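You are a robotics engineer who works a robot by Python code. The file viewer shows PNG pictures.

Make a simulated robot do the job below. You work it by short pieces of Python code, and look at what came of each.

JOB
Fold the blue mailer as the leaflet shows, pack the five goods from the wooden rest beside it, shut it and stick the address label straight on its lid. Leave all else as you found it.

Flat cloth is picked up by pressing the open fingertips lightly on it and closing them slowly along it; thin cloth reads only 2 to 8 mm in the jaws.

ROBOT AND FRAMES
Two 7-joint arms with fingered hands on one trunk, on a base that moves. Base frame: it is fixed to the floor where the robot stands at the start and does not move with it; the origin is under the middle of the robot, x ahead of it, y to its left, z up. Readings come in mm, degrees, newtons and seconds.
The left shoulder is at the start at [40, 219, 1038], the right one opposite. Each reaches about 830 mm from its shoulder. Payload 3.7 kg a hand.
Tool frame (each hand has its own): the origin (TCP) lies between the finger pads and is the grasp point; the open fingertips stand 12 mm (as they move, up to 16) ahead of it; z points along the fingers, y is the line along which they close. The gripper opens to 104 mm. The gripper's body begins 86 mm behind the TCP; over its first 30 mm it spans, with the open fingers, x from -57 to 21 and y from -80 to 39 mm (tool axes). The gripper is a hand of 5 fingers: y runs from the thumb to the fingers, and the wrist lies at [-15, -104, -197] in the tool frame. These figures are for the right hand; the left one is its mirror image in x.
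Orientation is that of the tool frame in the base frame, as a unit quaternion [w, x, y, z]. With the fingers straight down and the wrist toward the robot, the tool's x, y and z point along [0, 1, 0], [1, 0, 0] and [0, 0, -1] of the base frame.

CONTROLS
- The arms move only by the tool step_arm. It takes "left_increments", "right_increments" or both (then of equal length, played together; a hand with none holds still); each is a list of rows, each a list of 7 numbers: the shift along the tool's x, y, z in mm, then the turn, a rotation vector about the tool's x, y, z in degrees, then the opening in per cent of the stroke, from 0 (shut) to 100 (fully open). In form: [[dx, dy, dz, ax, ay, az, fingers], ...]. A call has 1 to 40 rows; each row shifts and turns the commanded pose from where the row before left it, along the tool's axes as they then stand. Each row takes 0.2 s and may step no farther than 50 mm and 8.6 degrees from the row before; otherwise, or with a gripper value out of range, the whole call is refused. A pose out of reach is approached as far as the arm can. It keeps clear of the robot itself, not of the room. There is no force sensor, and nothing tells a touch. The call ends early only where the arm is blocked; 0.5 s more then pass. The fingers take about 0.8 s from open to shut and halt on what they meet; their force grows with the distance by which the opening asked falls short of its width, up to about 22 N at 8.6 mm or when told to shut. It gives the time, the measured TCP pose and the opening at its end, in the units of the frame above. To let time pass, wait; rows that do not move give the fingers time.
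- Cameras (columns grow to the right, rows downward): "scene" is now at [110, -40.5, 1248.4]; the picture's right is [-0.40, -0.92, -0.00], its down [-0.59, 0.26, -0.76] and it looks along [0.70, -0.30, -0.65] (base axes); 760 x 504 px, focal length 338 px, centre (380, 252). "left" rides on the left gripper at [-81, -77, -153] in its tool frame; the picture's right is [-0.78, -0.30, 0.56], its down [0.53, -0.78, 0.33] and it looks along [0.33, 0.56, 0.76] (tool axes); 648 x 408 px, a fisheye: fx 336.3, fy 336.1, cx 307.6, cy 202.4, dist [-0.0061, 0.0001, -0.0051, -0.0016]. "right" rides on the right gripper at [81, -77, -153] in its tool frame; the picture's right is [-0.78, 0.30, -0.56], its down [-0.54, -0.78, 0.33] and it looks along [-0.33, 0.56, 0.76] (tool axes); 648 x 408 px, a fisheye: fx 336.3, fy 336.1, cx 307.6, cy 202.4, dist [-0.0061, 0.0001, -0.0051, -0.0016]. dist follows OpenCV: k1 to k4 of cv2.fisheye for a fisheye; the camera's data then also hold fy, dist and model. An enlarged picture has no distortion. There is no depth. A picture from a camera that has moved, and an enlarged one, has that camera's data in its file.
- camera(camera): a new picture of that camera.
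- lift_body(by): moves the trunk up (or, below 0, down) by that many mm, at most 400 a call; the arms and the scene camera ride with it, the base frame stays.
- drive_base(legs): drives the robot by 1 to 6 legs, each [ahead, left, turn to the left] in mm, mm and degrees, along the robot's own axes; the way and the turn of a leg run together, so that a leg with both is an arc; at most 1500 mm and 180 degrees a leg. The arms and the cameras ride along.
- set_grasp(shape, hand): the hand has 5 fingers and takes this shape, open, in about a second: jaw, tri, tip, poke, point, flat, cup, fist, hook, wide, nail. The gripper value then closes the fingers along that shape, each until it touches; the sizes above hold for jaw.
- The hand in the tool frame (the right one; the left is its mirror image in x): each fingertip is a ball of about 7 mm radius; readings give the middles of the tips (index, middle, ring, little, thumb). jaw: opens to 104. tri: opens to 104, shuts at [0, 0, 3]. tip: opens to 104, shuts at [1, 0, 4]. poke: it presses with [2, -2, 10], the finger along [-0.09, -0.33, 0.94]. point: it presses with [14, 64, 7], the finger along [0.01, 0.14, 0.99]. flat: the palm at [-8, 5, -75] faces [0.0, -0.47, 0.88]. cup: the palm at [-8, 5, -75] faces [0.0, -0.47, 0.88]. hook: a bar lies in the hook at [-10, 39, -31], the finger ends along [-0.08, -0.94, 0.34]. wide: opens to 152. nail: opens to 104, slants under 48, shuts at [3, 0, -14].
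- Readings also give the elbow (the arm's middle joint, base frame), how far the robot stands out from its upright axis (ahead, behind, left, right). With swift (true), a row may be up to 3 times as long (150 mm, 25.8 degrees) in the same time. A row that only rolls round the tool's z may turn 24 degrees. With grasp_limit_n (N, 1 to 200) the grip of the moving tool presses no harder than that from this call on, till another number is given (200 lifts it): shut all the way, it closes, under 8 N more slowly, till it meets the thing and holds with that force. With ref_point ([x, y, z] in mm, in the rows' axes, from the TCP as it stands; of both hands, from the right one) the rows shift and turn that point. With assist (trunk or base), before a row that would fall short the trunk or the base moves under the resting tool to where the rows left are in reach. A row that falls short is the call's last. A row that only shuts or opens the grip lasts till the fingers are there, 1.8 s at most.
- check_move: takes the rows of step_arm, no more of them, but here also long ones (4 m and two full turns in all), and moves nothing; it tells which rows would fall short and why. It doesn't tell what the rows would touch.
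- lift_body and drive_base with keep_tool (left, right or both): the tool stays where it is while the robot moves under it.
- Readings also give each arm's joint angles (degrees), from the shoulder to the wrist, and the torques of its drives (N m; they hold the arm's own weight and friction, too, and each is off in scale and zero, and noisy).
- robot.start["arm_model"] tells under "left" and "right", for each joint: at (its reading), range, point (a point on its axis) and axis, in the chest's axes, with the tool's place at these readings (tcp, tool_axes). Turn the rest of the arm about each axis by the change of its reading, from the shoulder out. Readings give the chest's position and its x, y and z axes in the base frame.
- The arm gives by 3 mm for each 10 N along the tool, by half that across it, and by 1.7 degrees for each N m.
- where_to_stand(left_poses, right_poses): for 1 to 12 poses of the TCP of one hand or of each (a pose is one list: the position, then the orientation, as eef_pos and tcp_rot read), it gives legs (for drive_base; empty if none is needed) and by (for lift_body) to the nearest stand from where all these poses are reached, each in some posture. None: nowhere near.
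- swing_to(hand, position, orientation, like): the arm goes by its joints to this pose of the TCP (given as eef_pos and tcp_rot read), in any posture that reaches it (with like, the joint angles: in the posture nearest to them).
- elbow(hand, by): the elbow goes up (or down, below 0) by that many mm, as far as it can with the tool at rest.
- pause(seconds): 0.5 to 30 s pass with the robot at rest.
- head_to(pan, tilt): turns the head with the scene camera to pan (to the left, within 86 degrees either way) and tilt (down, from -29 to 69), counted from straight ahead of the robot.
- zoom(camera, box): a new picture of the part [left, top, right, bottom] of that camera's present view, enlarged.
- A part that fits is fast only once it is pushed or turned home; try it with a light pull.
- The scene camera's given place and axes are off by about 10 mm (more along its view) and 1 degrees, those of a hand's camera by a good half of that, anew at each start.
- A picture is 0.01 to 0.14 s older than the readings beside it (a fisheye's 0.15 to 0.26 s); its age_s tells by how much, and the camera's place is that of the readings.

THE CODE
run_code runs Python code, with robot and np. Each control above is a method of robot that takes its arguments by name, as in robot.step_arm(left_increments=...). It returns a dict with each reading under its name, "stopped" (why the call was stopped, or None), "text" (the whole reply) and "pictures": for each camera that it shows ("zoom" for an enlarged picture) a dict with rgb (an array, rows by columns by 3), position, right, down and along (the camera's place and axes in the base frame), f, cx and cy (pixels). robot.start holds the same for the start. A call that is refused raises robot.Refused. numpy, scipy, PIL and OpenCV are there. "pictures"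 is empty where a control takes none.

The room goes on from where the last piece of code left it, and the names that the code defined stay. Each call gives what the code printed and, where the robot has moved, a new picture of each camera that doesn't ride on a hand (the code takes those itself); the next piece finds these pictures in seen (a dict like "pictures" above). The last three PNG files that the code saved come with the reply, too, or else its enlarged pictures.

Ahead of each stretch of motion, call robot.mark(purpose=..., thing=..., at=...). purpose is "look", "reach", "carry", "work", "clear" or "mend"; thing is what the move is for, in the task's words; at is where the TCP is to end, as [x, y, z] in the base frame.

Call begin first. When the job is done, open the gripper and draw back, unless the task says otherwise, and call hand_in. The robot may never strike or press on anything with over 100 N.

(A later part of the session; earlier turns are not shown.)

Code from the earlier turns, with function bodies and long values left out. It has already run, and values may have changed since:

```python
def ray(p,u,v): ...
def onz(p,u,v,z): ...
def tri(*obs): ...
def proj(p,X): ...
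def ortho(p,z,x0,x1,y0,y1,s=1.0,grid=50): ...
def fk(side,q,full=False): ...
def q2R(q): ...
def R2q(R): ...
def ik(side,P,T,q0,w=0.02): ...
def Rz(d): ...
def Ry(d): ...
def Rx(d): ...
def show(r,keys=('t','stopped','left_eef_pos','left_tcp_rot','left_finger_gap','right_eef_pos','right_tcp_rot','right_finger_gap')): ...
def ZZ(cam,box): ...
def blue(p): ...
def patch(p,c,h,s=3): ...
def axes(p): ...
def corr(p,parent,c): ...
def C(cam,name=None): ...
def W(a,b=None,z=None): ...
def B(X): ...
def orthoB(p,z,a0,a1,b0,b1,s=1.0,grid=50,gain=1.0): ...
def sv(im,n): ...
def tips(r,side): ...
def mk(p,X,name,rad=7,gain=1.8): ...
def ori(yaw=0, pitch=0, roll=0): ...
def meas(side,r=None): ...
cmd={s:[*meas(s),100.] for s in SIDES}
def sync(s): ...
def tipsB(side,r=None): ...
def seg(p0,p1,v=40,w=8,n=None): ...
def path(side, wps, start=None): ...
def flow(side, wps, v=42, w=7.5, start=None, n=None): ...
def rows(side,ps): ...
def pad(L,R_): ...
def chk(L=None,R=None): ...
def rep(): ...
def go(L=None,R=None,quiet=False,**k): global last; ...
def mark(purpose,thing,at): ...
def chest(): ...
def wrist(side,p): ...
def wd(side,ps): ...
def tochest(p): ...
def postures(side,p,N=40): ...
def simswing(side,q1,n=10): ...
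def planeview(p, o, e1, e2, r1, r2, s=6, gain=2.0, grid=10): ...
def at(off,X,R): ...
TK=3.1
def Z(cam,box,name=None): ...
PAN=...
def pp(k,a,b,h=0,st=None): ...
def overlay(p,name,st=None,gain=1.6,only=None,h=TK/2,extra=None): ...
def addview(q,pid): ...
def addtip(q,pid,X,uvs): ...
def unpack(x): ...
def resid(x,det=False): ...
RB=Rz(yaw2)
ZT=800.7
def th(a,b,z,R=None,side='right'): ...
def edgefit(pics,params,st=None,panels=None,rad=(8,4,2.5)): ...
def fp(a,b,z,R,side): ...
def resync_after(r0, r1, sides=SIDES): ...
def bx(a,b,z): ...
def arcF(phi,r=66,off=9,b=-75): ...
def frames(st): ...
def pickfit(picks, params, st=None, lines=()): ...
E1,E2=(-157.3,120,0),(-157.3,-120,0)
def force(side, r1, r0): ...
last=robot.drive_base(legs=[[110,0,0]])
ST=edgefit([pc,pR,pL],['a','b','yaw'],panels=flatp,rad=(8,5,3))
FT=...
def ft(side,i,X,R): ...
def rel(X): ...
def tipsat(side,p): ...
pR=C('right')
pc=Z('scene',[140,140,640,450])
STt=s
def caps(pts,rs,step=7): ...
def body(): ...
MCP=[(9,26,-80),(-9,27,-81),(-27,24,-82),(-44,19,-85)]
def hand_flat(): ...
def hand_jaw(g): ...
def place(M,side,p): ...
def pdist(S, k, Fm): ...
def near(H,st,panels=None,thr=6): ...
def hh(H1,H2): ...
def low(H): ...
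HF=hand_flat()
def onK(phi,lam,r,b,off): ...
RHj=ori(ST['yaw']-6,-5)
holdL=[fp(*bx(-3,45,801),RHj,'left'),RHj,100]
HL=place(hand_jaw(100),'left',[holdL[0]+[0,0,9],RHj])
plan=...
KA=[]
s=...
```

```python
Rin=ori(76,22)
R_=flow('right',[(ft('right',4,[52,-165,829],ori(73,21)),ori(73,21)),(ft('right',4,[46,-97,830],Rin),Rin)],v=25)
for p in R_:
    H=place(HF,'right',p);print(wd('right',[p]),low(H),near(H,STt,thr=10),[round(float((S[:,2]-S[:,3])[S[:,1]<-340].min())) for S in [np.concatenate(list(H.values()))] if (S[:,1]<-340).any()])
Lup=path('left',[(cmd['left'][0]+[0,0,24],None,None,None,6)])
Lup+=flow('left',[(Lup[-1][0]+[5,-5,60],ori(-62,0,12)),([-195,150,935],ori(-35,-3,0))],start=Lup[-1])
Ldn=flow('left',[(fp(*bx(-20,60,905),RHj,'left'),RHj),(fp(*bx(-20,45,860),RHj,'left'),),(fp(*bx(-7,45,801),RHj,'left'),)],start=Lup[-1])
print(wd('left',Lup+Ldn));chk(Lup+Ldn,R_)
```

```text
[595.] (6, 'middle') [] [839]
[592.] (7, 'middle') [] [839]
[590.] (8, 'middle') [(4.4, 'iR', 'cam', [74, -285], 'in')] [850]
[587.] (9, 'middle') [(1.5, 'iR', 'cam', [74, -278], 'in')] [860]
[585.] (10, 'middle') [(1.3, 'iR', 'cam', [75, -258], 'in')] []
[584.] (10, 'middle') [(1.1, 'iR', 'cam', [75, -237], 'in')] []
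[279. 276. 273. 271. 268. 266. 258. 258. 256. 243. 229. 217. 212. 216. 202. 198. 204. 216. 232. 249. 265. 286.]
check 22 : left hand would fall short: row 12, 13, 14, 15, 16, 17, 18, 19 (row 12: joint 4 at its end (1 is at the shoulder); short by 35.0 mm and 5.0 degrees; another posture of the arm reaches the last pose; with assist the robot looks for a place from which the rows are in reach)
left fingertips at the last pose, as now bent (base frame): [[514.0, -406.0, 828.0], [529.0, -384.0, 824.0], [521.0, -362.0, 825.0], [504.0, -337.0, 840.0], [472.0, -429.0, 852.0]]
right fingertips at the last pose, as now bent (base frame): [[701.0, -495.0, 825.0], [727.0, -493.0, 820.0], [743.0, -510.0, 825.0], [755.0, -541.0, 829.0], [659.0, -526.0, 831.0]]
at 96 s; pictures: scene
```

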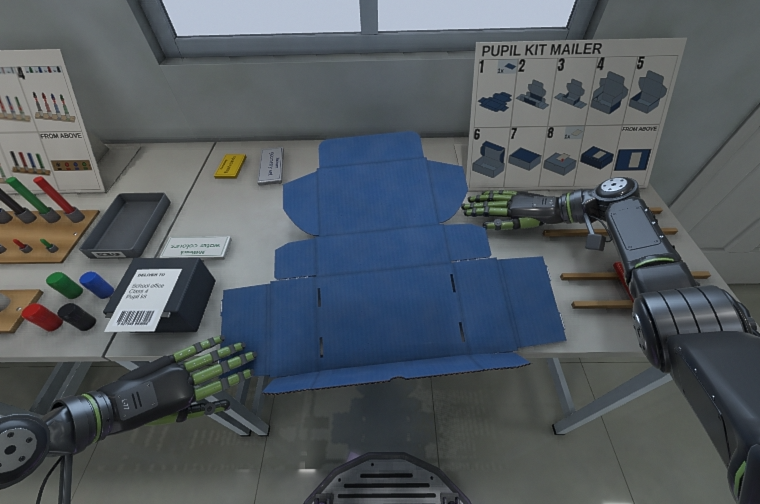

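```python
Rin=ori(76,18)
R_=flow('right',[(ft('right',4,[52,-165,833],ori(73,18)),ori(73,18)),(ft('right',4,[46,-97,833],Rin),Rin)],v=25)
for p in R_[-2:]:
    H=place(HF,'right',p);print(wd('right',[p]),low(H),near(H,STt,thr=14))
Lup=path('left',[(cmd['left'][0]+[0,0,24],None,None,None,6)])
Lup+=flow('left',[(Lup[-1][0]+[10,-5,55],ori(-65,0,14)),([-205,215,920],ori(-65,-3,0))],start=Lup[-1])
Ldn=flow('left',[([-170,90,915],ori(-48,-4)),(fp(*bx(-20,20,893),RHj,'left'),RHj),(fp(*bx(-20,20,860),RHj,'left'),),(fp(*bx(-7,20,801),RHj,'left'),)],start=Lup[-1])
print(wd('left',Lup+Ldn));chk(Lup+Ldn,R_)
```

```text
[579.] (10, 'middle') [(13.3, 'dR', 'palm', [201, -165], 'out')]
[577.] (10, 'middle') [(5.0, 'dR', 'palm', [200, -165], 'out')]
[279. 276. 273. 271. 268. 266. 261. 266. 265. 265. 269. 263. 263. 264. 261. 256. 252. 251. 253. 257. 264. 270. 283. 303.]
check 24 : left hand would fall short: row 18, 19, 20, 21, 22, 23, 24 (row 18: joint 1, 2 at its end (1 is at the shoulder); short by 23.0 mm and 7.0 degrees; another posture of the arm reaches the last pose; with assist the robot looks for a place from which the rows are in reach)
left fingertips at the last pose, as now bent (base frame): [[513.0, -431.0, 828.0], [528.0, -409.0, 824.0], [520.0, -387.0, 826.0], [503.0, -362.0, 840.0], [471.0, -454.0, 852.0]]
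right fingertips at the last pose, as now bent (base frame): [[701.0, -495.0, 824.0], [726.0, -494.0, 819.0], [743.0, -511.0, 825.0], [755.0, -541.0, 831.0], [659.0, -526.0, 834.0]]
at 96 s; pictures: scene
```

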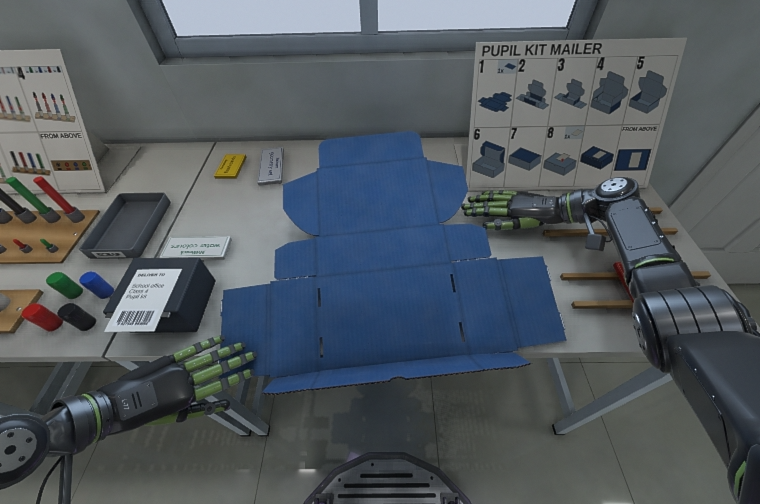

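```python
def trackik(side,ps,q0=None):
    q=np.array(q0 if q0 is not None else last[side+'_joint angles'],float)
    for p in ps:q,e=ik(side,*tochest(p),q)
    return q,e
def simswing(side,q0,q1,M,n=10):
    c,A=chest()
    for t in np.linspace(0,1,n+1):
        P,T,pts,_=fk(side,q0+(q1-q0)*t,True);H=place(M,side,[c+A@P,A@T])
        print(round(t,1),'tcp',(c+A@P).round(0),'z',(A@T)[:,2].round(2),'low',low(H),'elbow',(c+A@pts[3]).round(0))
pA=[np.array([-235,290,900.]),ori(-65,0,10),100]
q0,e=trackik('left',seg(cmd['left'],pA));print(q0,e)
pB=[fp(*bx(-20,20,905),RHj,'left'),RHj,100]
for m,q,el in postures('left',pB)[:8]:print('  ',round(m),q.round(0),el.round(0))
q1,e=ik('left',*tochest(pB),[45,30,-55,135,10,-105,60]);print(q1,e)
simswing('left',q0,q1,hand_jaw(100))
```

```text
[ 15.3 115.7 -45.  138.2 119.1 -19.3 -60.2] 0.006226143948821941
   8 [ 105.   10. -108.  136. -117.   88.  -51.] [346. 258.  74.]
   8 [  88.   14.  -96.  136. -123.  104.  -60.] [351. 276. -14.]
   8 [ 131.   -3. -125.  136. -111.   60.  -38.] [286. 189. 198.]
   2 [  77.   14.  -88.  136.   51. -113.  113.] [344. 278. -68.]
   2 [ 153.  -21. -134.  136. -112.   31.  -23.] [184.  94. 253.]
[  77.7   14.   -88.4  136.1   51.4 -112.5  113. ] 0.024877329179697105
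0.0 tcp [-235.  290.  900.] z [ 0.2  0.1 -1. ] low (87, 'index') elbow [-500.  497. 1272.]
0.1 tcp [-258.  249.  883.] z [-0.  -0.1 -1. ] low (70, 'thumb') elbow [-494.  514. 1218.]
0.2 tcp [-277.  209.  873.] z [-0.2 -0.1 -1. ] low (57, 'ring') elbow [-476.  522. 1165.]
0.3 tcp [-292.  174.  866.] z [-0.4 -0.2 -0.9] low (42, 'ring') elbow [-447.  519. 1118.]
0.4 tcp [-300.  143.  862.] z [-0.5 -0.1 -0.8] low (28, 'ring') elbow [-409.  506. 1078.]
0.5 tcp [-302.  116.  860.] z [-0.6 -0.1 -0.8] low (18, 'ring') elbow [-364.  484. 1050.]
0.6 tcp [-296.   91.  860.] z [-0.6 -0.  -0.8] low (14, 'ring') elbow [-317.  452. 1033.]
0.7 tcp [-284.   67.  863.] z [-0.6  0.  -0.8] low (18, 'ring') elbow [-271.  413. 1029.]
0.8 tcp [-265.   43.  871.] z [-0.5  0.1 -0.9] low (31, 'middle') elbow [-230.  368. 1038.]
0.9 tcp [-242.   17.  887.] z [-0.3  0.1 -0.9] low (57, 'index') elbow [-196.  317. 1056.]
1.0 tcp [-220.  -12.  913.] z [-0.1  0.  -1. ] low (96, 'index') elbow [-173.  263. 1083.]
at 96 s; pictures: none, as the robot has not moved
```

```python
pA=[np.array([-240,290,885.]),ori(-65,0,10),100]
q0,e=trackik('left',seg(cmd['left'],pA));print(q0,e)
pM=[np.array([-175,95,930.]),ori(-52,-4),100]
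for qq in ([50,35,-55,120,65,-90,0],[65,45,-70,120,70,-80,0]):
    q1,e=ik('left',*tochest(pM),qq);print(q1,e)
    simswing('left',q0,q1,HF,8)
```

```text
[ 12.9 114.7 -46.5 138.2 116.2 -16.5 -59.9] 0.015023054148988973
[ 46.1  45.7 -43.8 136.9  64.3 -87.7  20.5] 0.0030628183388886282
0.0 tcp [-240.  290.  885.] z [ 0.2  0.1 -1. ] low (94, 'middle') elbow [-494.  499. 1267.]
0.1 tcp [-247.  255.  879.] z [ 0.1 -0.  -1. ] low (92, 'middle') elbow [-489.  513. 1223.]
0.2 tcp [-250.  226.  876.] z [ 0.  -0.1 -1. ] low (89, 'middle') elbow [-477.  521. 1178.]
0.4 tcp [-249.  201.  875.] z [-0.1 -0.1 -1. ] low (86, 'middle') elbow [-459.  521. 1135.]
0.5 tcp [-241.  179.  877.] z [-0.1 -0.  -1. ] low (84, 'middle') elbow [-434.  514. 1096.]
0.6 tcp [-229.  158.  883.] z [-0.1 -0.  -1. ] low (86, 'middle') elbow [-405.  501. 1061.]
0.8 tcp [-212.  138.  893.] z [-0.1  0.  -1. ] low (93, 'middle') elbow [-373.  481. 1033.]
0.9 tcp [-194.  117.  908.] z [-0.1  0.1 -1. ] low (107, 'middle') elbow [-338.  454. 1012.]
1.0 tcp [-175.   95.  930.] z [-0.   0.1 -1. ] low (130, 'middle') elbow [-303.  422.  999.]
[ 61.8  53.4 -62.2 136.9  67.5 -75.3  26.1] 0.03203604035389335
0.0 tcp [-240.  290.  885.] z [ 0.2  0.1 -1. ] low (94, 'middle') elbow [-494.  499. 1267.]
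0.1 tcp [-244.  260.  881.] z [ 0.1 -0.  -1. ] low (95, 'middle') elbow [-493.  512. 1227.]
0.2 tcp [-245.  231.  880.] z [ 0.  -0.1 -1. ] low (94, 'middle') elbow [-484.  520. 1186.]
0.4 tcp [-243.  206.  880.] z [-0.1 -0.1 -1. ] low (93, 'middle') elbow [-467.  522. 1149.]
0.5 tcp [-236.  182.  882.] z [-0.1 -0.1 -1. ] low (93, 'middle') elbow [-441.  518. 1116.]
0.6 tcp [-225.  160.  888.] z [-0.1 -0.1 -1. ] low (94, 'middle') elbow [-410.  509. 1090.]
0.8 tcp [-211.  139.  897.] z [-0.1 -0.  -1. ] low (99, 'middle') elbow [-374.  494. 1071.]
0.9 tcp [-194.  117.  911.] z [-0.1  0.  -1. ] low (111, 'middle') elbow [-335.  474. 1062.]
1.0 tcp [-175.   95.  930.] z [-0.   0.1 -1. ] low (130, 'middle') elbow [-296.  449. 1061.]
at 96 s; pictures: none, as the robot has not moved
```

```python
mark('reach','back wall of the mailer',R_[-1][0])
go(None,R_)
Lup=path('left',[(cmd['left'][0]+[0,0,24],None,None,None,6)])
Lup+=flow('left',[(Lup[-1][0]+[3,-5,50],ori(-65,0,16)),([-240,290,905],ori(-65,0,10))],start=Lup[-1])
mark('clear','blue mailer',Lup[-1][0])
go(Lup)
pR=C('right');pc=Z('scene',[140,140,640,450])
overlay(pR,'a.png',extra=tipsB('right'));overlay(pc,'c.png')
```

```text
t 98.0 | ["right joints allow a turn about the tool's z of: [190.0, -20.0]"]
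left P [-248.3  294.6  774.5] err [-5.1 -9.1  1.4] rot [-3.7 -1.4 -1. ] gap 0.1 q [-33. 106. -35. 132. 110.  25. -83.]
right P [  76.  -142.7  771.4] err [1.2 2.  0.9] rot [ 0.3 -0.3  0.2] gap 95.7 q [ 46.  16. -21.  46.  80. -75. -81.]
t 100.6 | ["left joints allow a turn about the tool's z of: [180.0, -10.0]"]
left P [-244.   290.2  906.2] err [-4.   0.2  1.2] rot [-0.5 -0.1 -0.1] gap 95.9 q [-16. 143. -38. 140.  63.  24.   1.]
right P [  77.1 -143.6  771. ] err [2.3 1.1 0.5] rot [ 0.1 -0.2  0.2] gap 95.7 q [ 46.  16. -21.  47.  80. -75. -80.]
at 101 s; pictures: scene, a.png, c.png
```

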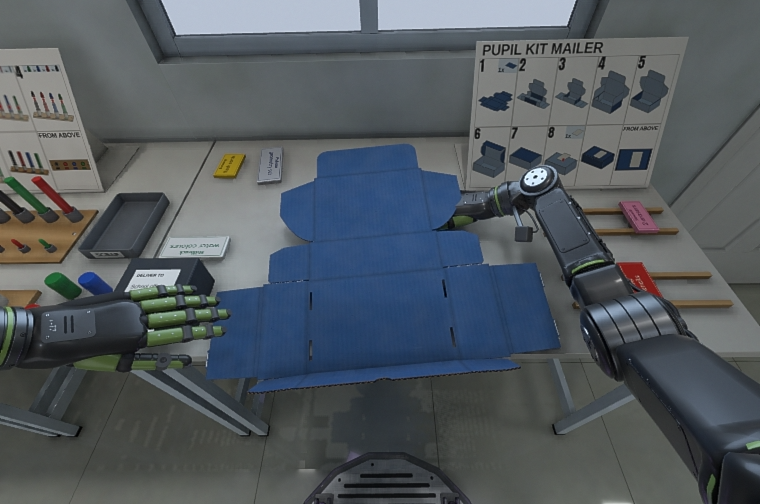

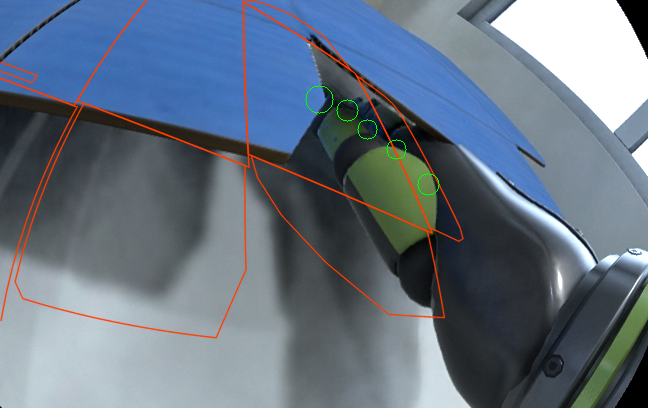

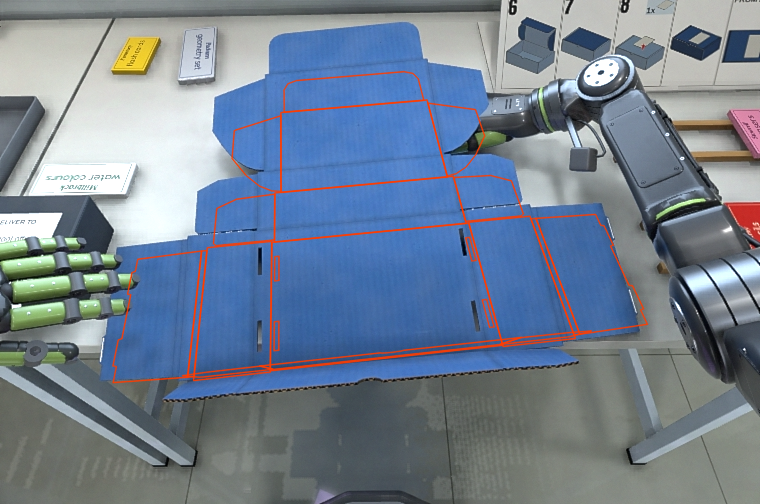

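```python
s=dict(STt);s.update(pit=-14.,dz=13.,b=-12.)
s=pickfit([(pc,'dL',(280.5,180.1,1.5),(214,97)),(pc,'dR',(280.5,-180.1,1.5),(480,69)),(pc,'lid',(310.5,111.8,1.5),(265,75)),(pc,'lid',(310.5,-111.8,1.5),(425,60)),
 (pc,'iR',(73.6,-284.7,1.5),(603,203)),(pc,'iR',(-73.6,-284.7,1.5),(638,332)),(pc,'iL',(73.6,284.7,1.5),(118,247)),(pc,'iL',(-73.6,284.7,1.5),(100,381)),(pc,'eKL',(139.6,194.9,1.5),(198,190)),(pc,'eKR',(139.6,-194.9,1.5),(516,165)),
 (pc,'oR',(80.5,-202,1.5),(533,204)),(pc,'oL',(80.5,202,1.5),(188,236))],['a','b','yaw','pit','dz','rol'],st=s)
s=edgefit([pc,pR],['a','b','yaw','pit','dz','rol','K'],st=s,panels=['oL','sL','iL','oR','sR','iR','eKL','dL','tuck'],rad=(5,3))
overlay(pc,'c.png',s);STt=s
print(pp('F',-157,0,0,s),pp('base',-79,0,0,s),pp('base',-79,120,0,s),pp('base',-79,-120,0,s),pp('base',0,0,0,s))
q0=np.array(last['left_joint angles'])
pM=[np.array([-175,95,935.]),ori(-52,-4),100]
q1,e=ik('left',*tochest(pM),[55,40,-58,130,68,-85,20]);print(q1,e)
simswing('left',q0,q1,HF,8)
```

```text
{'a': -147.0, 'b': -11.6, 'yaw': 4.5, 'pit': -15.2, 'dz': 18.3, 'rol': -2.3} [ 1.4 -0.9  0.8  4.1  0.7 -0.8  3.1 -0.7 -0.8  0.3  1.9  1.1 -1.6  1.1  2.3  1.2 -1.8 -0.2 -2.6 -5.5 -3.1  0.3 -0.6 -0.4]
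{'a': -145.5, 'b': -10.4, 'yaw': 4.5, 'pit': -13.5, 'dz': 18.2, 'rol': -2.5, 'K': -0.0} [227, 4] res 0.35
[-261.8  -16.2  868.9] [-222.1  -16.4  801.9] [-230.2  103.3  796.8] [-213.9 -136.   807. ] [-145.5  -10.4  820.4]
[ 54.1  50.  -51.7 137.8  67.  -82.5  24.3] 0.0006051474014583959
0.0 tcp [-244.  291.  906.] z [ 0.2  0.1 -1. ] low (116, 'middle') elbow [-395.  405. 1380.]
0.1 tcp [-233.  301.  895.] z [ 0.1  0.1 -1. ] low (107, 'middle') elbow [-437.  451. 1344.]
0.2 tcp [-222.  296.  883.] z [ 0.1  0.1 -1. ] low (96, 'middle') elbow [-466.  486. 1294.]
0.4 tcp [-210.  277.  873.] z [ 0.1  0.  -1. ] low (87, 'middle') elbow [-478.  510. 1234.]
0.5 tcp [-198.  246.  869.] z [ 0. -0. -1.] low (82, 'middle') elbow [-470.  521. 1172.]
0.6 tcp [-187.  208.  873.] z [-0.  -0.1 -1. ] low (85, 'middle') elbow [-444.  519. 1115.]
0.8 tcp [-178.  167.  887.] z [-0.  -0.1 -1. ] low (95, 'middle') elbow [-402.  504. 1070.]
0.9 tcp [-174.  128.  908.] z [-0.1 -0.  -1. ] low (112, 'middle') elbow [-350.  476. 1040.]
1.0 tcp [-175.   95.  935.] z [-0.   0.1 -1. ] low (135, 'middle') elbow [-294.  437. 1030.]
at 101 s; pictures: c.png
```

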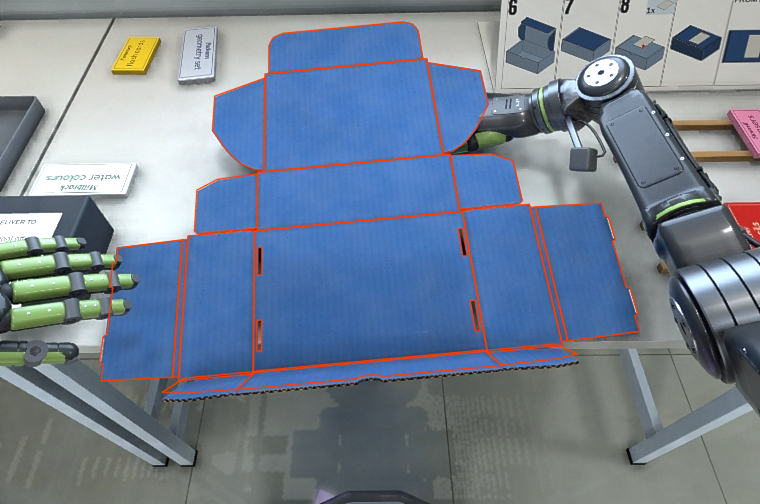

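```python
mark('reach','base of the mailer',pM[0])
last=robot.swing_to(hand='left',position=[float(v) for v in W(pM[0])],orientation=[float(v) for v in R2q(RB@pM[1])],like=[float(v) for v in q1])
print(last['stopped']);cmd['left']=[pM[0].copy(),pM[1].copy(),100.]
last=robot.set_grasp(shape='jaw',hand='left');rep()
ST.update(a=-144.,b=-10.4,yaw=4.5)
RHj=ori(-8,-5)
Ldn=flow('left',[(fp(-160,22,897,RHj,'left'),RHj),(fp(-161,12,860,RHj,'left'),),(fp(-160,12,830,RHj,'left'),)],v=30)
Ldn+=path('left',[(fp(-158,12,800.5,RHj,'left'),None,None,6)],start=Ldn[-1])
sF=dict(STt);sF['F']=69
for p in Ldn:print(wd('left',[p]),near(place(hand_jaw(100),'left',p),sF,['F','eFL'],thr=12))
chk(Ldn)
```

```text
None
left P [-175.    94.8  935.4] err [-0.  -0.2  0.4] rot [-0.   0.1  0. ] gap 97.8 q [ 54.  51. -52. 138.  67. -82.  24.]
right P [  79.1 -144.8  770.8] err [ 4.2 -0.1  0.3] rot [ 0.1 -0.2  0.2] gap 95.7 q [ 46.  16. -21.  47.  80. -75. -81.]
[241.] []
[229.] []
[221.] []
[219.] []
[221.] []
[227.] []
[236.] []
[247.] [(-0.5, 'F', 'thumb', [-157, 43], 'out')]
[258.] [(-6.3, 'F', 'thumb', [-157, 42], 'out')]
[260.] [(-6.8, 'F', 'thumb', [-157, 41], 'in')]
[263.] [(-9.0, 'F', 'thumb', [-157, 41], 'out')]
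[266.] [(-11.5, 'F', 'thumb', [-157, 41], 'in')]
[269.] [(-9.6, 'F', 'thumb', [-153, 41], 'out')]
[272.] [(-12.5, 'F', 'thumb', [-154, 40], 'in')]
check 14 : left hand would fall short: row 3, 4, 5 (row 3: joint 4 at its end (1 is at the shoulder); short by 11.0 mm and 5.0 degrees; another posture of the arm reaches the last pose; with assist the robot looks for a place from which the rows are in reach)
left fingertips at the last pose, as now bent (base frame): [[468.0, -399.0, 801.0], [473.0, -382.0, 801.0], [480.0, -367.0, 804.0], [484.0, -351.0, 825.0], [356.0, -367.0, 812.0]]
at 105 s; pictures: scene
```

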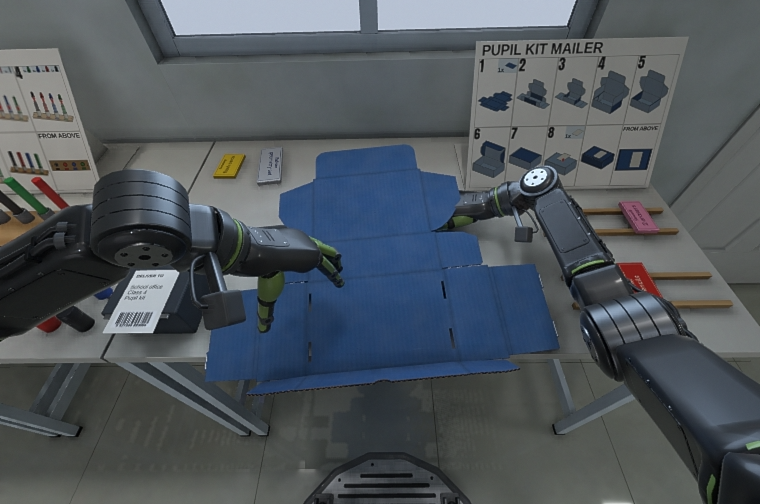

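```python
RHj=ori(-8,1)
Ldn=flow('left',[([-190,25,918],ori(-30,-2)),(fp(-165,-18,893,RHj,'left'),RHj),(fp(-166,-20,860,RHj,'left'),),(fp(-165,-20,830,RHj,'left'),)],v=30)
Ldn+=path('left',[(fp(-158,-20,800.5,RHj,'left'),None,None,6)],start=Ldn[-1])
for p in Ldn:print(wd('left',[p]),near(place(hand_jaw(100),'left',p),sF,['F','eFL'],thr=12))
print(near(place(hand_jaw(100),'left',[Ldn[-1][0]+[0,0,9],RHj]),ST,['F'],thr=22))
chk(Ldn)
```

```text
[249.] []
[244.] []
[241.] []
[238.] []
[237.] []
[240.] []
[247.] []
[256.] [(5.8, 'F', 'thumb', [-157, 11], 'out')]
[268.] [(2.0, 'F', 'thumb', [-157, 11], 'out')]
[271.] [(-0.1, 'F', 'thumb', [-157, 11], 'out')]
[274.] [(-1.8, 'F', 'thumb', [-157, 11], 'out')]
[277.] [(-3.7, 'F', 'thumb', [-157, 11], 'out')]
[280.] [(-5.6, 'F', 'thumb', [-157, 11], 'out')]
[283.] [(-7.4, 'F', 'thumb', [-157, 11], 'out')]
[286.] [(-10.9, 'F', 'thumb', [-157, 11], 'out')]
[(7.0, 'F', 'thumb', [-157, 12], 'out')]
check 15 : every row is in reach
left fingertips at the last pose, as now bent (base frame): [[464.0, -431.0, 801.0], [469.0, -414.0, 801.0], [475.0, -398.0, 804.0], [477.0, -382.0, 825.0], [351.0, -398.0, 800.0]]
at 105 s; pictures: scene
```

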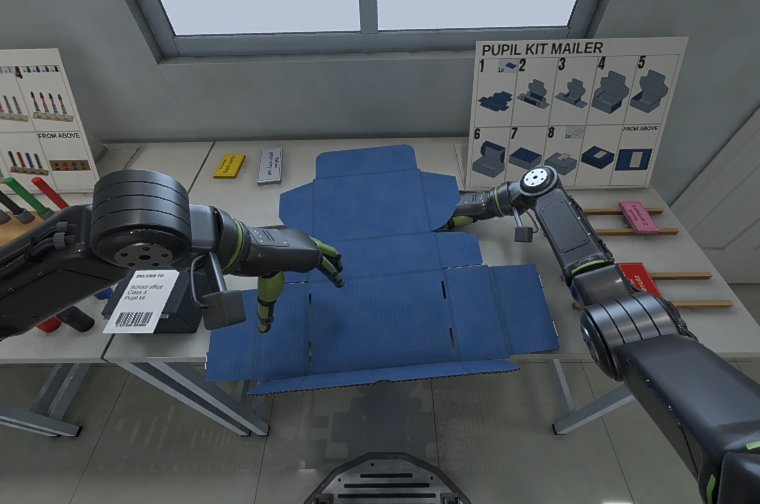

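```python
mark('work','base of the mailer',Ldn[-1][0])
go(Ldn);print(tipsB('left')[[0,1,4]],tipsB('right'))
pR=C('right');pL=C('left');pc=Z('scene',[140,140,640,450])
ST.update(K=22.,lid=4.)
ST=edgefit([pc,pL],['a','b','yaw'],panels=['oL','sL','iL','oR','sR','iR'],rad=(12,6,3))
overlay(pR,'a.png',extra=tipsB('right'));overlay(pL,'b.png');overlay(pc,'c.png')
```

```text
t 108.9 | ["left joints allow a turn about the tool's z of: [90.0, -60.0]"]
left P [-217.4  -17.7  813.3] err [-1.  -3.1 10.6] rot [-0.1 -2.2  0.5] gap 93.4 q [  67.   16. -108.  133.   20. -104.  109.]
right P [  77.2 -144.9  771.3] err [ 2.3 -0.2  0.8] rot [ 0.3 -0.2  0.2] gap 95.7 q [ 46.  16. -21.  46.  80. -75. -81.]
[[-158.7  -31.9  813.6]
 [-159.6  -13.2  812.4]
 [-278.2  -11.2  809. ]] [[ 84.9 -61.  824. ]
 [109.5 -56.4 819. ]
 [128.2 -70.2 825. ]
 [144.8 -99.2 830. ]
 [ 48.  -97.6 833.9]]
{'a': -143.5, 'b': -9.0, 'yaw': 4.0} [72, 57] res 0.78
at 109 s; pictures: scene, a.png, b.png, c.png
```

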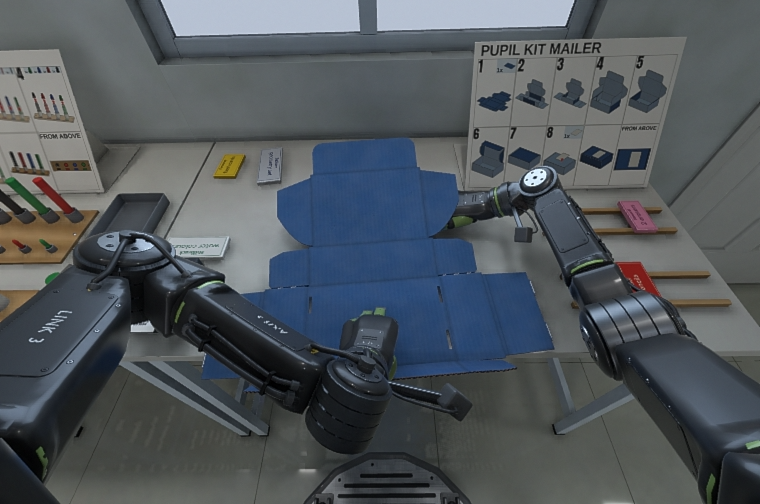

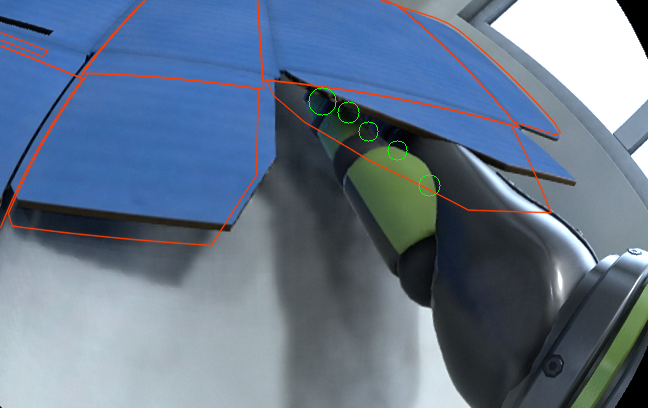

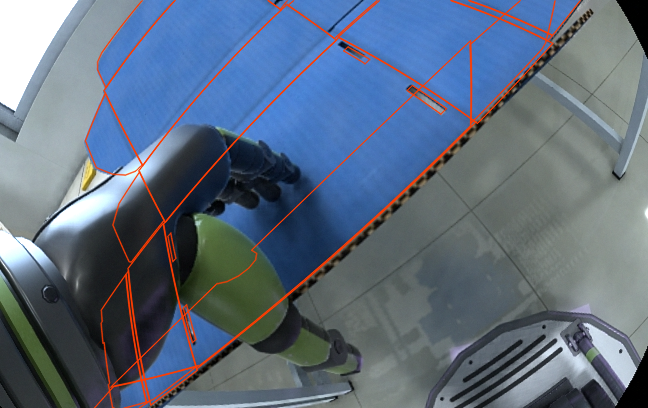

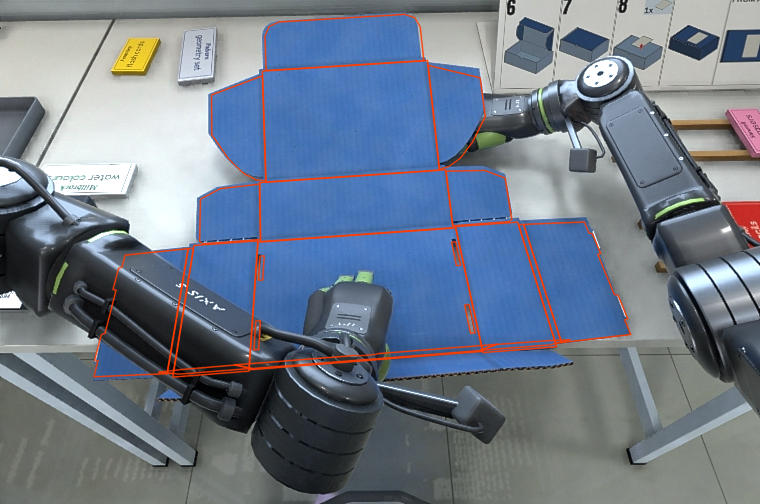

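```python
s=edgefit([pc,pL,pR],['a','b','yaw','pit','dz','rol','K','lid'],panels=['oL','sL','iL','oR','sR','iR','eKL','eKR','dL','tuck'],rad=(8,5,3))
s=pickfit([],['F'],st=s,lines=[(pL,'F',E1,E2,(420,185)),(pL,'F',E1,E2,(320,276)),(pL,'F',E1,E2,(230,348)),(pc,'F',E1,E2,(450,373))])
overlay(pL,'b.png',s);overlay(pc,'c.png',s)
print(near(place(hand_jaw(100),'left',meas('left')),s,['F'],thr=22))
p=Z('left',[200,230,380,400],'a.png')
```

```text
{'a': -144.5, 'b': -7.8, 'yaw': 4.3, 'pit': -4.0, 'dz': 4.3, 'rol': -0.3, 'K': 16.3, 'lid': 3.7} [214, 98, 39] res 0.55
{'F': 61.9} [-0.6 -0.5  0.3  0.7]
[(-2.3, 'F', 'thumb', [-157, 11], 'out')]
at 111 s; pictures: b.png, c.png, a.png
```

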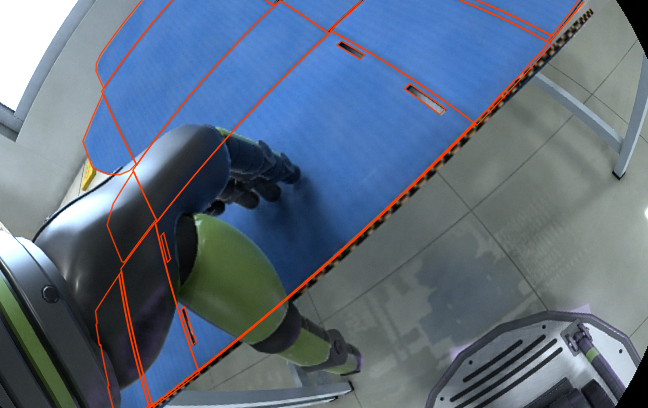

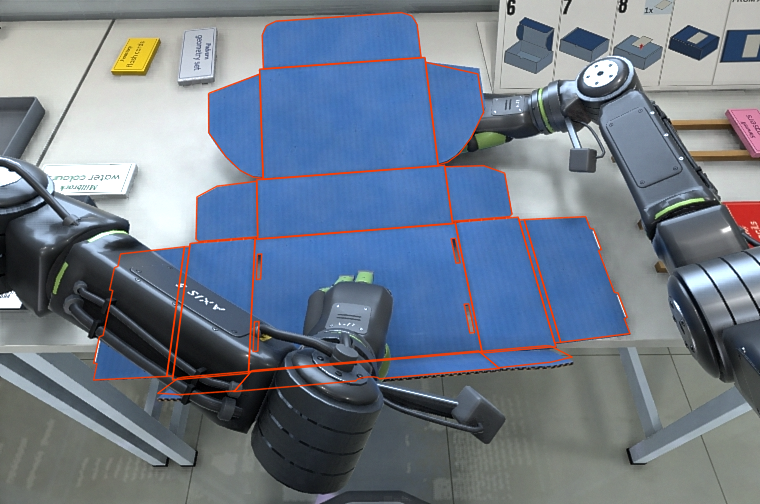

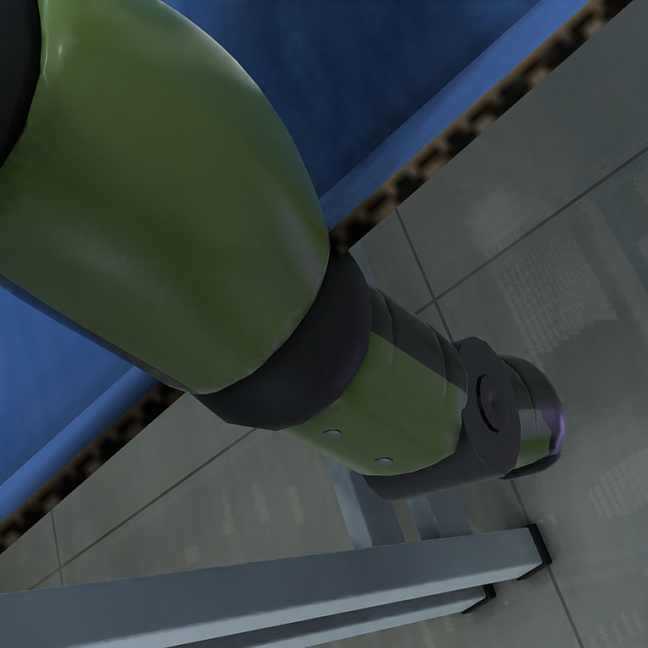

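```python
ST.update(a=-143.8,b=-8.,yaw=4.2)
HJ=hand_jaw(100)
for pit in (-12,-8,-4,1):
    Rr=ori(-8,pit);H=place(HJ,'left',[fp(-159,-22,811,Rr,'left'),Rr]);o=[]
    for F in (62,68,73):
        s=dict(ST);s['F']=F;o.append(near(H,s,['F'],thr=40)[0][:3])
    lam=[]
    for K in (125,135,145,152):
        for l in range(10,-80,-2):
            s=dict(ST);s.update(K=K,lid=l)
            if not near(H,s,['lid','tuck'],thr=0) and not near(H,{**s,'lid':l-12},['lid','tuck'],thr=0):break
        lam.append((K,l,near(H,s,['K'],thr=60)[0][0]))
    print(pit,o,lam,wd('left',[[fp(-159,-22,811,Rr,'left'),Rr]]))
```

```text
-12 [(-4.5, 'F', 'thumb'), (-0.7, 'F', 'thumb'), (4.4, 'F', 'thumb')] [(125, -6, 29.5), (135, -18, 18.1), (145, -34, 9.5), (152, -52, 5.8)] [302.]
-8 [(-4.0, 'F', 'thumb'), (0.8, 'F', 'thumb'), (6.6, 'F', 'thumb')] [(125, 0, 32.7), (135, -14, 20.8), (145, -28, 12.2), (152, -46, 7.9)] [294.]
-4 [(-2.8, 'F', 'thumb'), (3.0, 'F', 'thumb'), (7.4, 'F', 'thumb')] [(125, 4, 35.6), (135, -10, 23.5), (145, -22, 14.9), (152, -40, 10.0)] [287.]
1 [(-1.4, 'F', 'thumb'), (4.3, 'F', 'thumb'), (9.2, 'F', 'thumb')] [(125, 10, 38.9), (135, -4, 27.0), (145, -18, 17.6), (152, -32, 12.3)] [282.]
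at 111 s; pictures: none, as the robot has not moved
```

```python
RHj=ori(-8,-6)
mark('mend','base of the mailer',fp(-158,-20,799.5,RHj,'left'))
go(path('left',[(fp(-158,-20,799.5,RHj,'left'),RHj,None,None,3)]));print(tipsB('left')[[0,1,4]])
pR=C('right');pL=C('left');pc=Z('scene',[140,140,640,450])
s=dict(ST);s.update(K=22.,lid=4.,F=68.)
s=edgefit([pc,pL,pR],['a','b','yaw','pit','dz','rol','K','lid'],st=s,panels=['oL','sL','iL','oR','sR','iR','eKL','eKR','dL','tuck'],rad=(8,5,3))
overlay(pL,'b.png',s);overlay(pc,'c.png',s)
p=Z('left',[200,230,380,400],'a.png')
```

```text
t 112.2 | ["left joints allow a turn about the tool's z of: [80.0, -70.0]"]
left P [-211.3  -18.4  816.8] err [ 4.4 -3.7  8. ] rot [-0.1 -2.6  0.2] gap 91.5 q [  68.   18. -102.  132.   30. -100.  105.]
right P [  77.8 -145.1  770.8] err [ 3.  -0.4  0.3] rot [ 0.5 -0.2  0.2] gap 95.7 q [ 46.  16. -21.  46.  80. -75. -81.]
[[-153.1  -32.8  810.2]
 [-150.7  -17.5  809.1]
 [-265.3  -10.3  818.7]]
{'a': -139.7, 'b': -7.4, 'yaw': 4.3, 'pit': -1.0, 'dz': -0.7, 'rol': 0.2, 'K': 22.0, 'lid': 5.4} [226, 74, 58] res 0.69
at 114 s; pictures: scene, b.png, c.png, a.png
```

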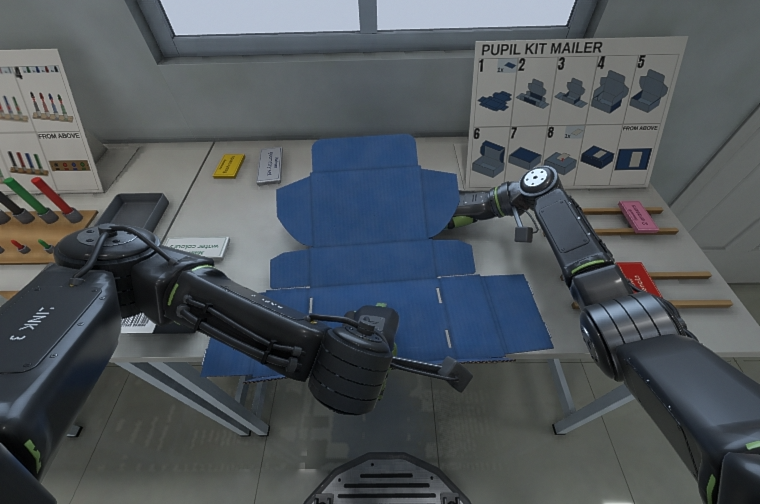

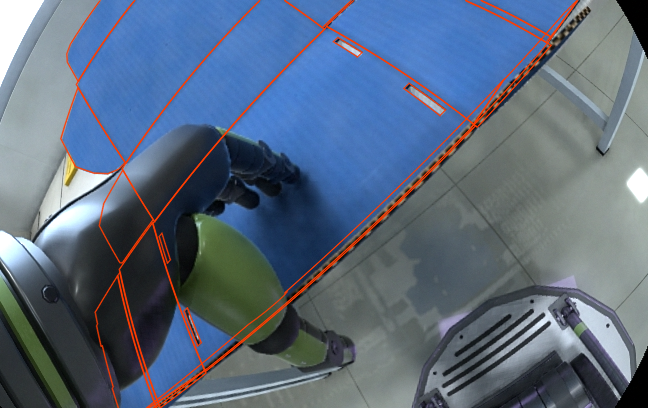

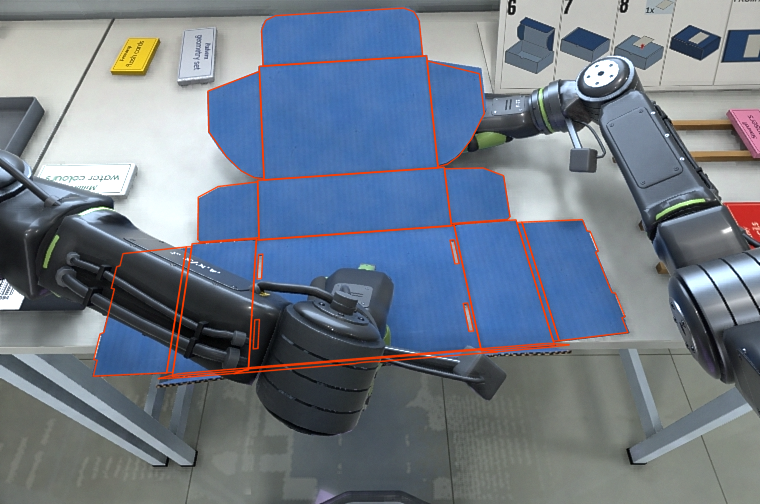

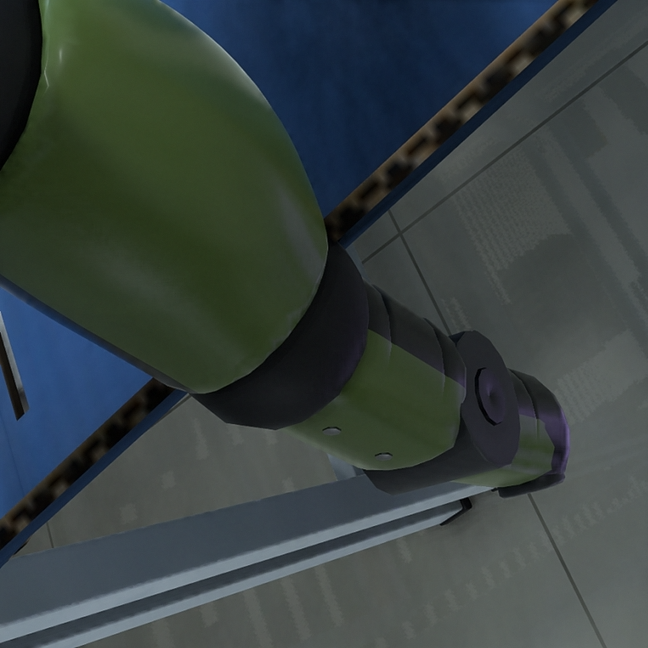

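```python
ST.update(a=-139.7,b=-7.4,yaw=4.3,F=66.,K=22.,lid=5.)
HL=place(HJ,'left',meas('left'))
plan=[(30,8,108,78,18,0),(40,9,107,81,16,0),(51,10,105,86,13,0),(63,12,103,92,9,0),(76,12,101,97,4,0),(89,12,99,100,-3,0),(101,10,97,100,-10,0),(112,6,96,100,-17,0)]
KA=[]
for phi,lam,r_,yaw,pit,rol in plan:
    X,s=onK(phi,lam,r_,-88,9.5);Rr=ori(yaw,pit,rol);p=[ft('right',4,X,Rr),Rr,100];KA.append(p);H=place(HF,'right',p)
    print(phi,X,wd('right',[p]),near(H,s,thr=3)[:3],near(HL,s,['K','lid','tuck','dL','eKL'],thr=5),hh(H,HL))
R_=flow('right',[tuple(p) for p in KA],v=14,w=5)
chk(None,R_)
```

```text
30 [ 42.6 -81.9 852.4] [569.] [(-16.4, 'dR', 'palm', [229, -169], 'in'), (-11.5, 'dR', 'thumb', [189, -121], 'out'), (-8.5, 'lid', 'thumb', [188, -112], 'out')] [] (188, 'thumb', 'index')
40 [ 31.5 -82.8 868.2] [561.] [(-16.2, 'dR', 'palm', [225, -163], 'in'), (-11.7, 'dR', 'thumb', [193, -129], 'in'), (-7.8, 'lid', 'thumb', [190, -112], 'out')] [] (180, 'thumb', 'index')
51 [ 16.  -83.9 882. ] [556.] [(-17.3, 'dR', 'thumb', [213, -170], 'in'), (-10.9, 'dR', 'palm', [239, -180], 'out'), (-5.6, 'lid', 'thumb', [192, -112], 'out')] [] (168, 'thumb', 'index')
63 [ -3.4 -85.4 893.5] [549.] [(-3.5, 'dR', 'thumb', [221, -167], 'out'), (-1.7, 'lid', 'thumb', [193, -112], 'out')] [] (153, 'thumb', 'index')
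76 [-25.2 -87.  900.6] [536.] [(-0.1, 'lid', 'thumb', [180, -88], 'out'), (2.7, 'dR', 'thumb', [193, -112], 'out')] [] (135, 'thumb', 'index')
89 [-47.7 -88.7 902.7] [514.] [(-0.1, 'lid', 'thumb', [178, -88], 'out')] [] (117, 'thumb', 'index')
101 [-67.1 -90.2 899.9] [490.] [(-0.2, 'lid', 'thumb', [176, -88], 'out')] [] (100, 'index', 'index')
112 [-83.4 -91.4 894.9] [470.] [(-0.2, 'lid', 'thumb', [175, -88], 'out')] [] (84, 'index', 'index')
check 12 : every row is in reach
right fingertips at the last pose, as now bent (base frame): [[558.0, -472.0, 862.0], [581.0, -466.0, 852.0], [602.0, -469.0, 862.0], [625.0, -484.0, 881.0], [531.0, -504.0, 896.0]]
at 116 s; pictures: scene
```

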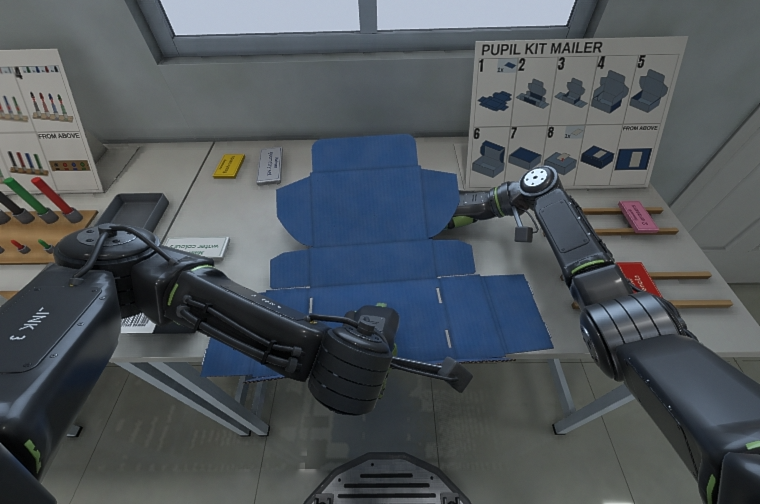

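```python
mark('work','back wall of the mailer',R_[-1][0])
go(None,R_);print(tipsB('left')[[0,1,4]],tipsB('right'))
pR=C('right');pL=C('left');pc=Z('scene',[140,140,640,450])
s=dict(ST);s.update(K=108.,lid=8.)
s=edgefit([pc,pL],['a','b','yaw'],st=s,panels=['oL','sL','iL','oR','sR','iR'],rad=(12,6,3))
overlay(pR,'a.png',s,extra=tipsB('right'));overlay(pL,'b.png',s);overlay(pc,'c.png',s)
```

```text
t 119.4 | ["right joints allow a turn about the tool's z of: [150.0, -130.0]"]
left P [-211.3  -18.6  816.9] err [ 4.4 -3.9  8.1] rot [-0.2 -2.5 -0.1] gap 91.9 q [  68.   18. -102.  132.   30. -100.  104.]
right P [ -28.4 -154.2  867.2] err [ 4.4 -2.6  0.9] rot [ 0.4  0.1 -0.1] gap 95.7 q [  53.   25.  -42.   86.   70. -102.  -55.]
[[-153.2  -33.3  810.3]
 [-151.7  -16.4  809.2]
 [-265.3  -12.5  818.5]] [[-57.5 -59.3 862.8]
 [-36.1 -49.8 852.8]
 [-14.2 -50.  862.7]
 [ 11.4 -62.9 880.6]
 [-80.4 -94.4 896.3]]
{'a': -141.2, 'b': -7.5, 'yaw': 4.0} [79, 15] res 0.21
at 120 s; pictures: scene, a.png, b.png, c.png
```

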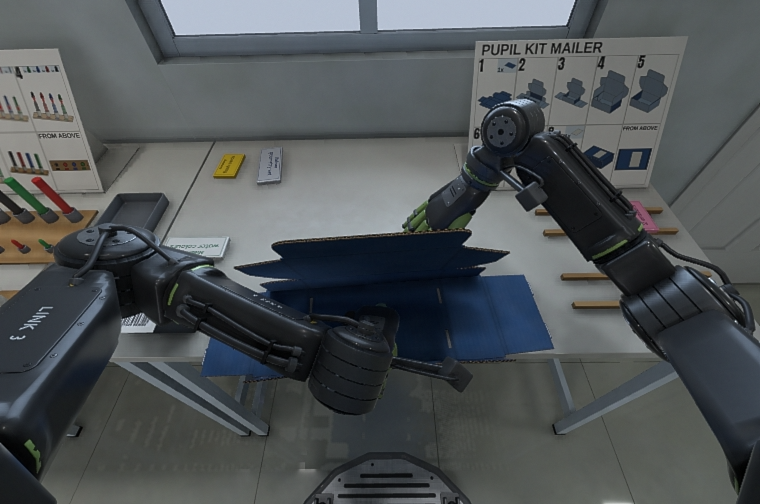

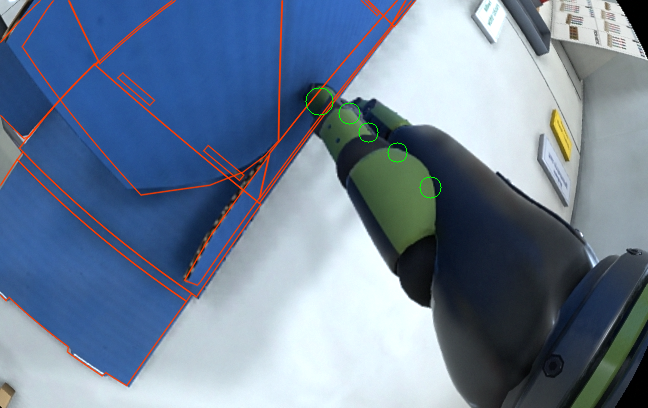

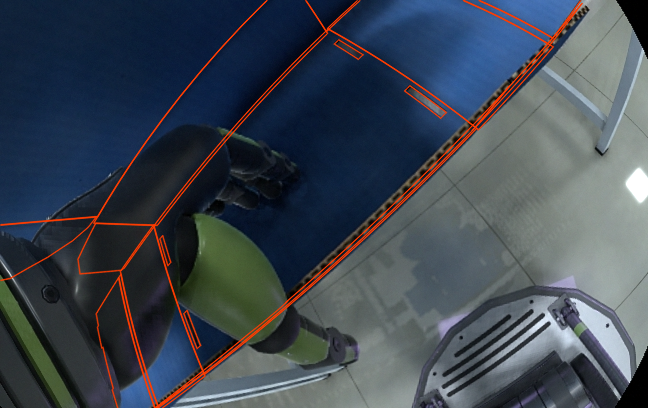

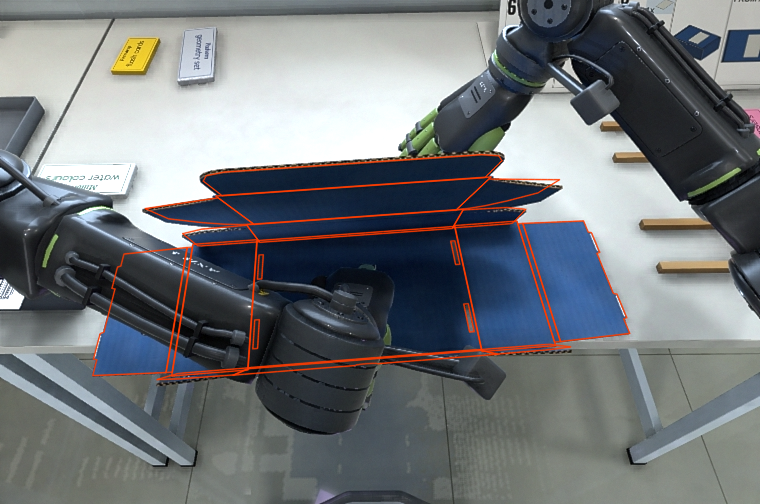

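```python
ST.update(a=-140.5,b=-7.5,yaw=4.2,K=108.,lid=8.)
HL=place(HJ,'left',meas('left'))
KB=[]
for phi,lam,r_,yaw,pit,rol in [(120,0,63,100,-22,0),(131,-12,63,98,-25,0),(141,-22,63,96,-26,0),(150,-38,62,95,-26,0)]:
    X,s=onK(phi,lam,r_,-62,9);Rr=ori(yaw,pit,rol);p=[ft('right',0,X,Rr),Rr,100];KB.append(p);H=place(HF,'right',p)
    print(phi,X,wd('right',[p]),near(H,s,thr=8)[:4],'|',near(HL,s,['K','lid','tuck','dL','eKL'],thr=5)[:2],hh(H,HL))
R_=flow('right',[tuple(p) for p in KB],v=12,w=5);chk(None,R_)
```

```text
120 [-80.7 -65.3 861.3] [448.] [(-3.7, 'lid', 'thumb', [186, -92], 'out'), (-0.1, 'K', 'index', [142, -62], 'out'), (6.3, 'lid', 'index', [156, -66], 'out')] | [] (69, 'index', 'index')
131 [-91.5 -66.1 855.7] [433.] [(-2.1, 'lid', 'thumb', [190, -89], 'out'), (-0.1, 'K', 'index', [142, -62], 'out'), (7.4, 'lid', 'index', [156, -65], 'out')] | [] (59, 'index', 'index')
141 [-100.2  -66.7  848.9] [421.] [(-0.8, 'lid', 'thumb', [193, -88], 'out'), (-0.0, 'K', 'index', [142, -62], 'out'), (5.8, 'K', 'middle', [118, -58], 'out'), (7.7, 'lid', 'index', [156, -62], 'out')] | [] (50, 'index', 'index')
150 [-106.1  -67.1  841.1] [415.] [(-4.1, 'lid', 'thumb', [195, -87], 'out'), (-0.1, 'K', 'index', [141, -62], 'out'), (2.1, 'K', 'middle', [117, -58], 'out')] | [(1.7, 'lid', 'little', [194, 26], 'in')] (44, 'index', 'index')
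check 6 : every row is in reach
right fingertips at the last pose, as now bent (base frame): [[513.0, -477.0, 843.0], [536.0, -474.0, 832.0], [556.0, -478.0, 842.0], [579.0, -492.0, 863.0], [482.0, -500.0, 880.0]]
at 122 s; pictures: scene
```

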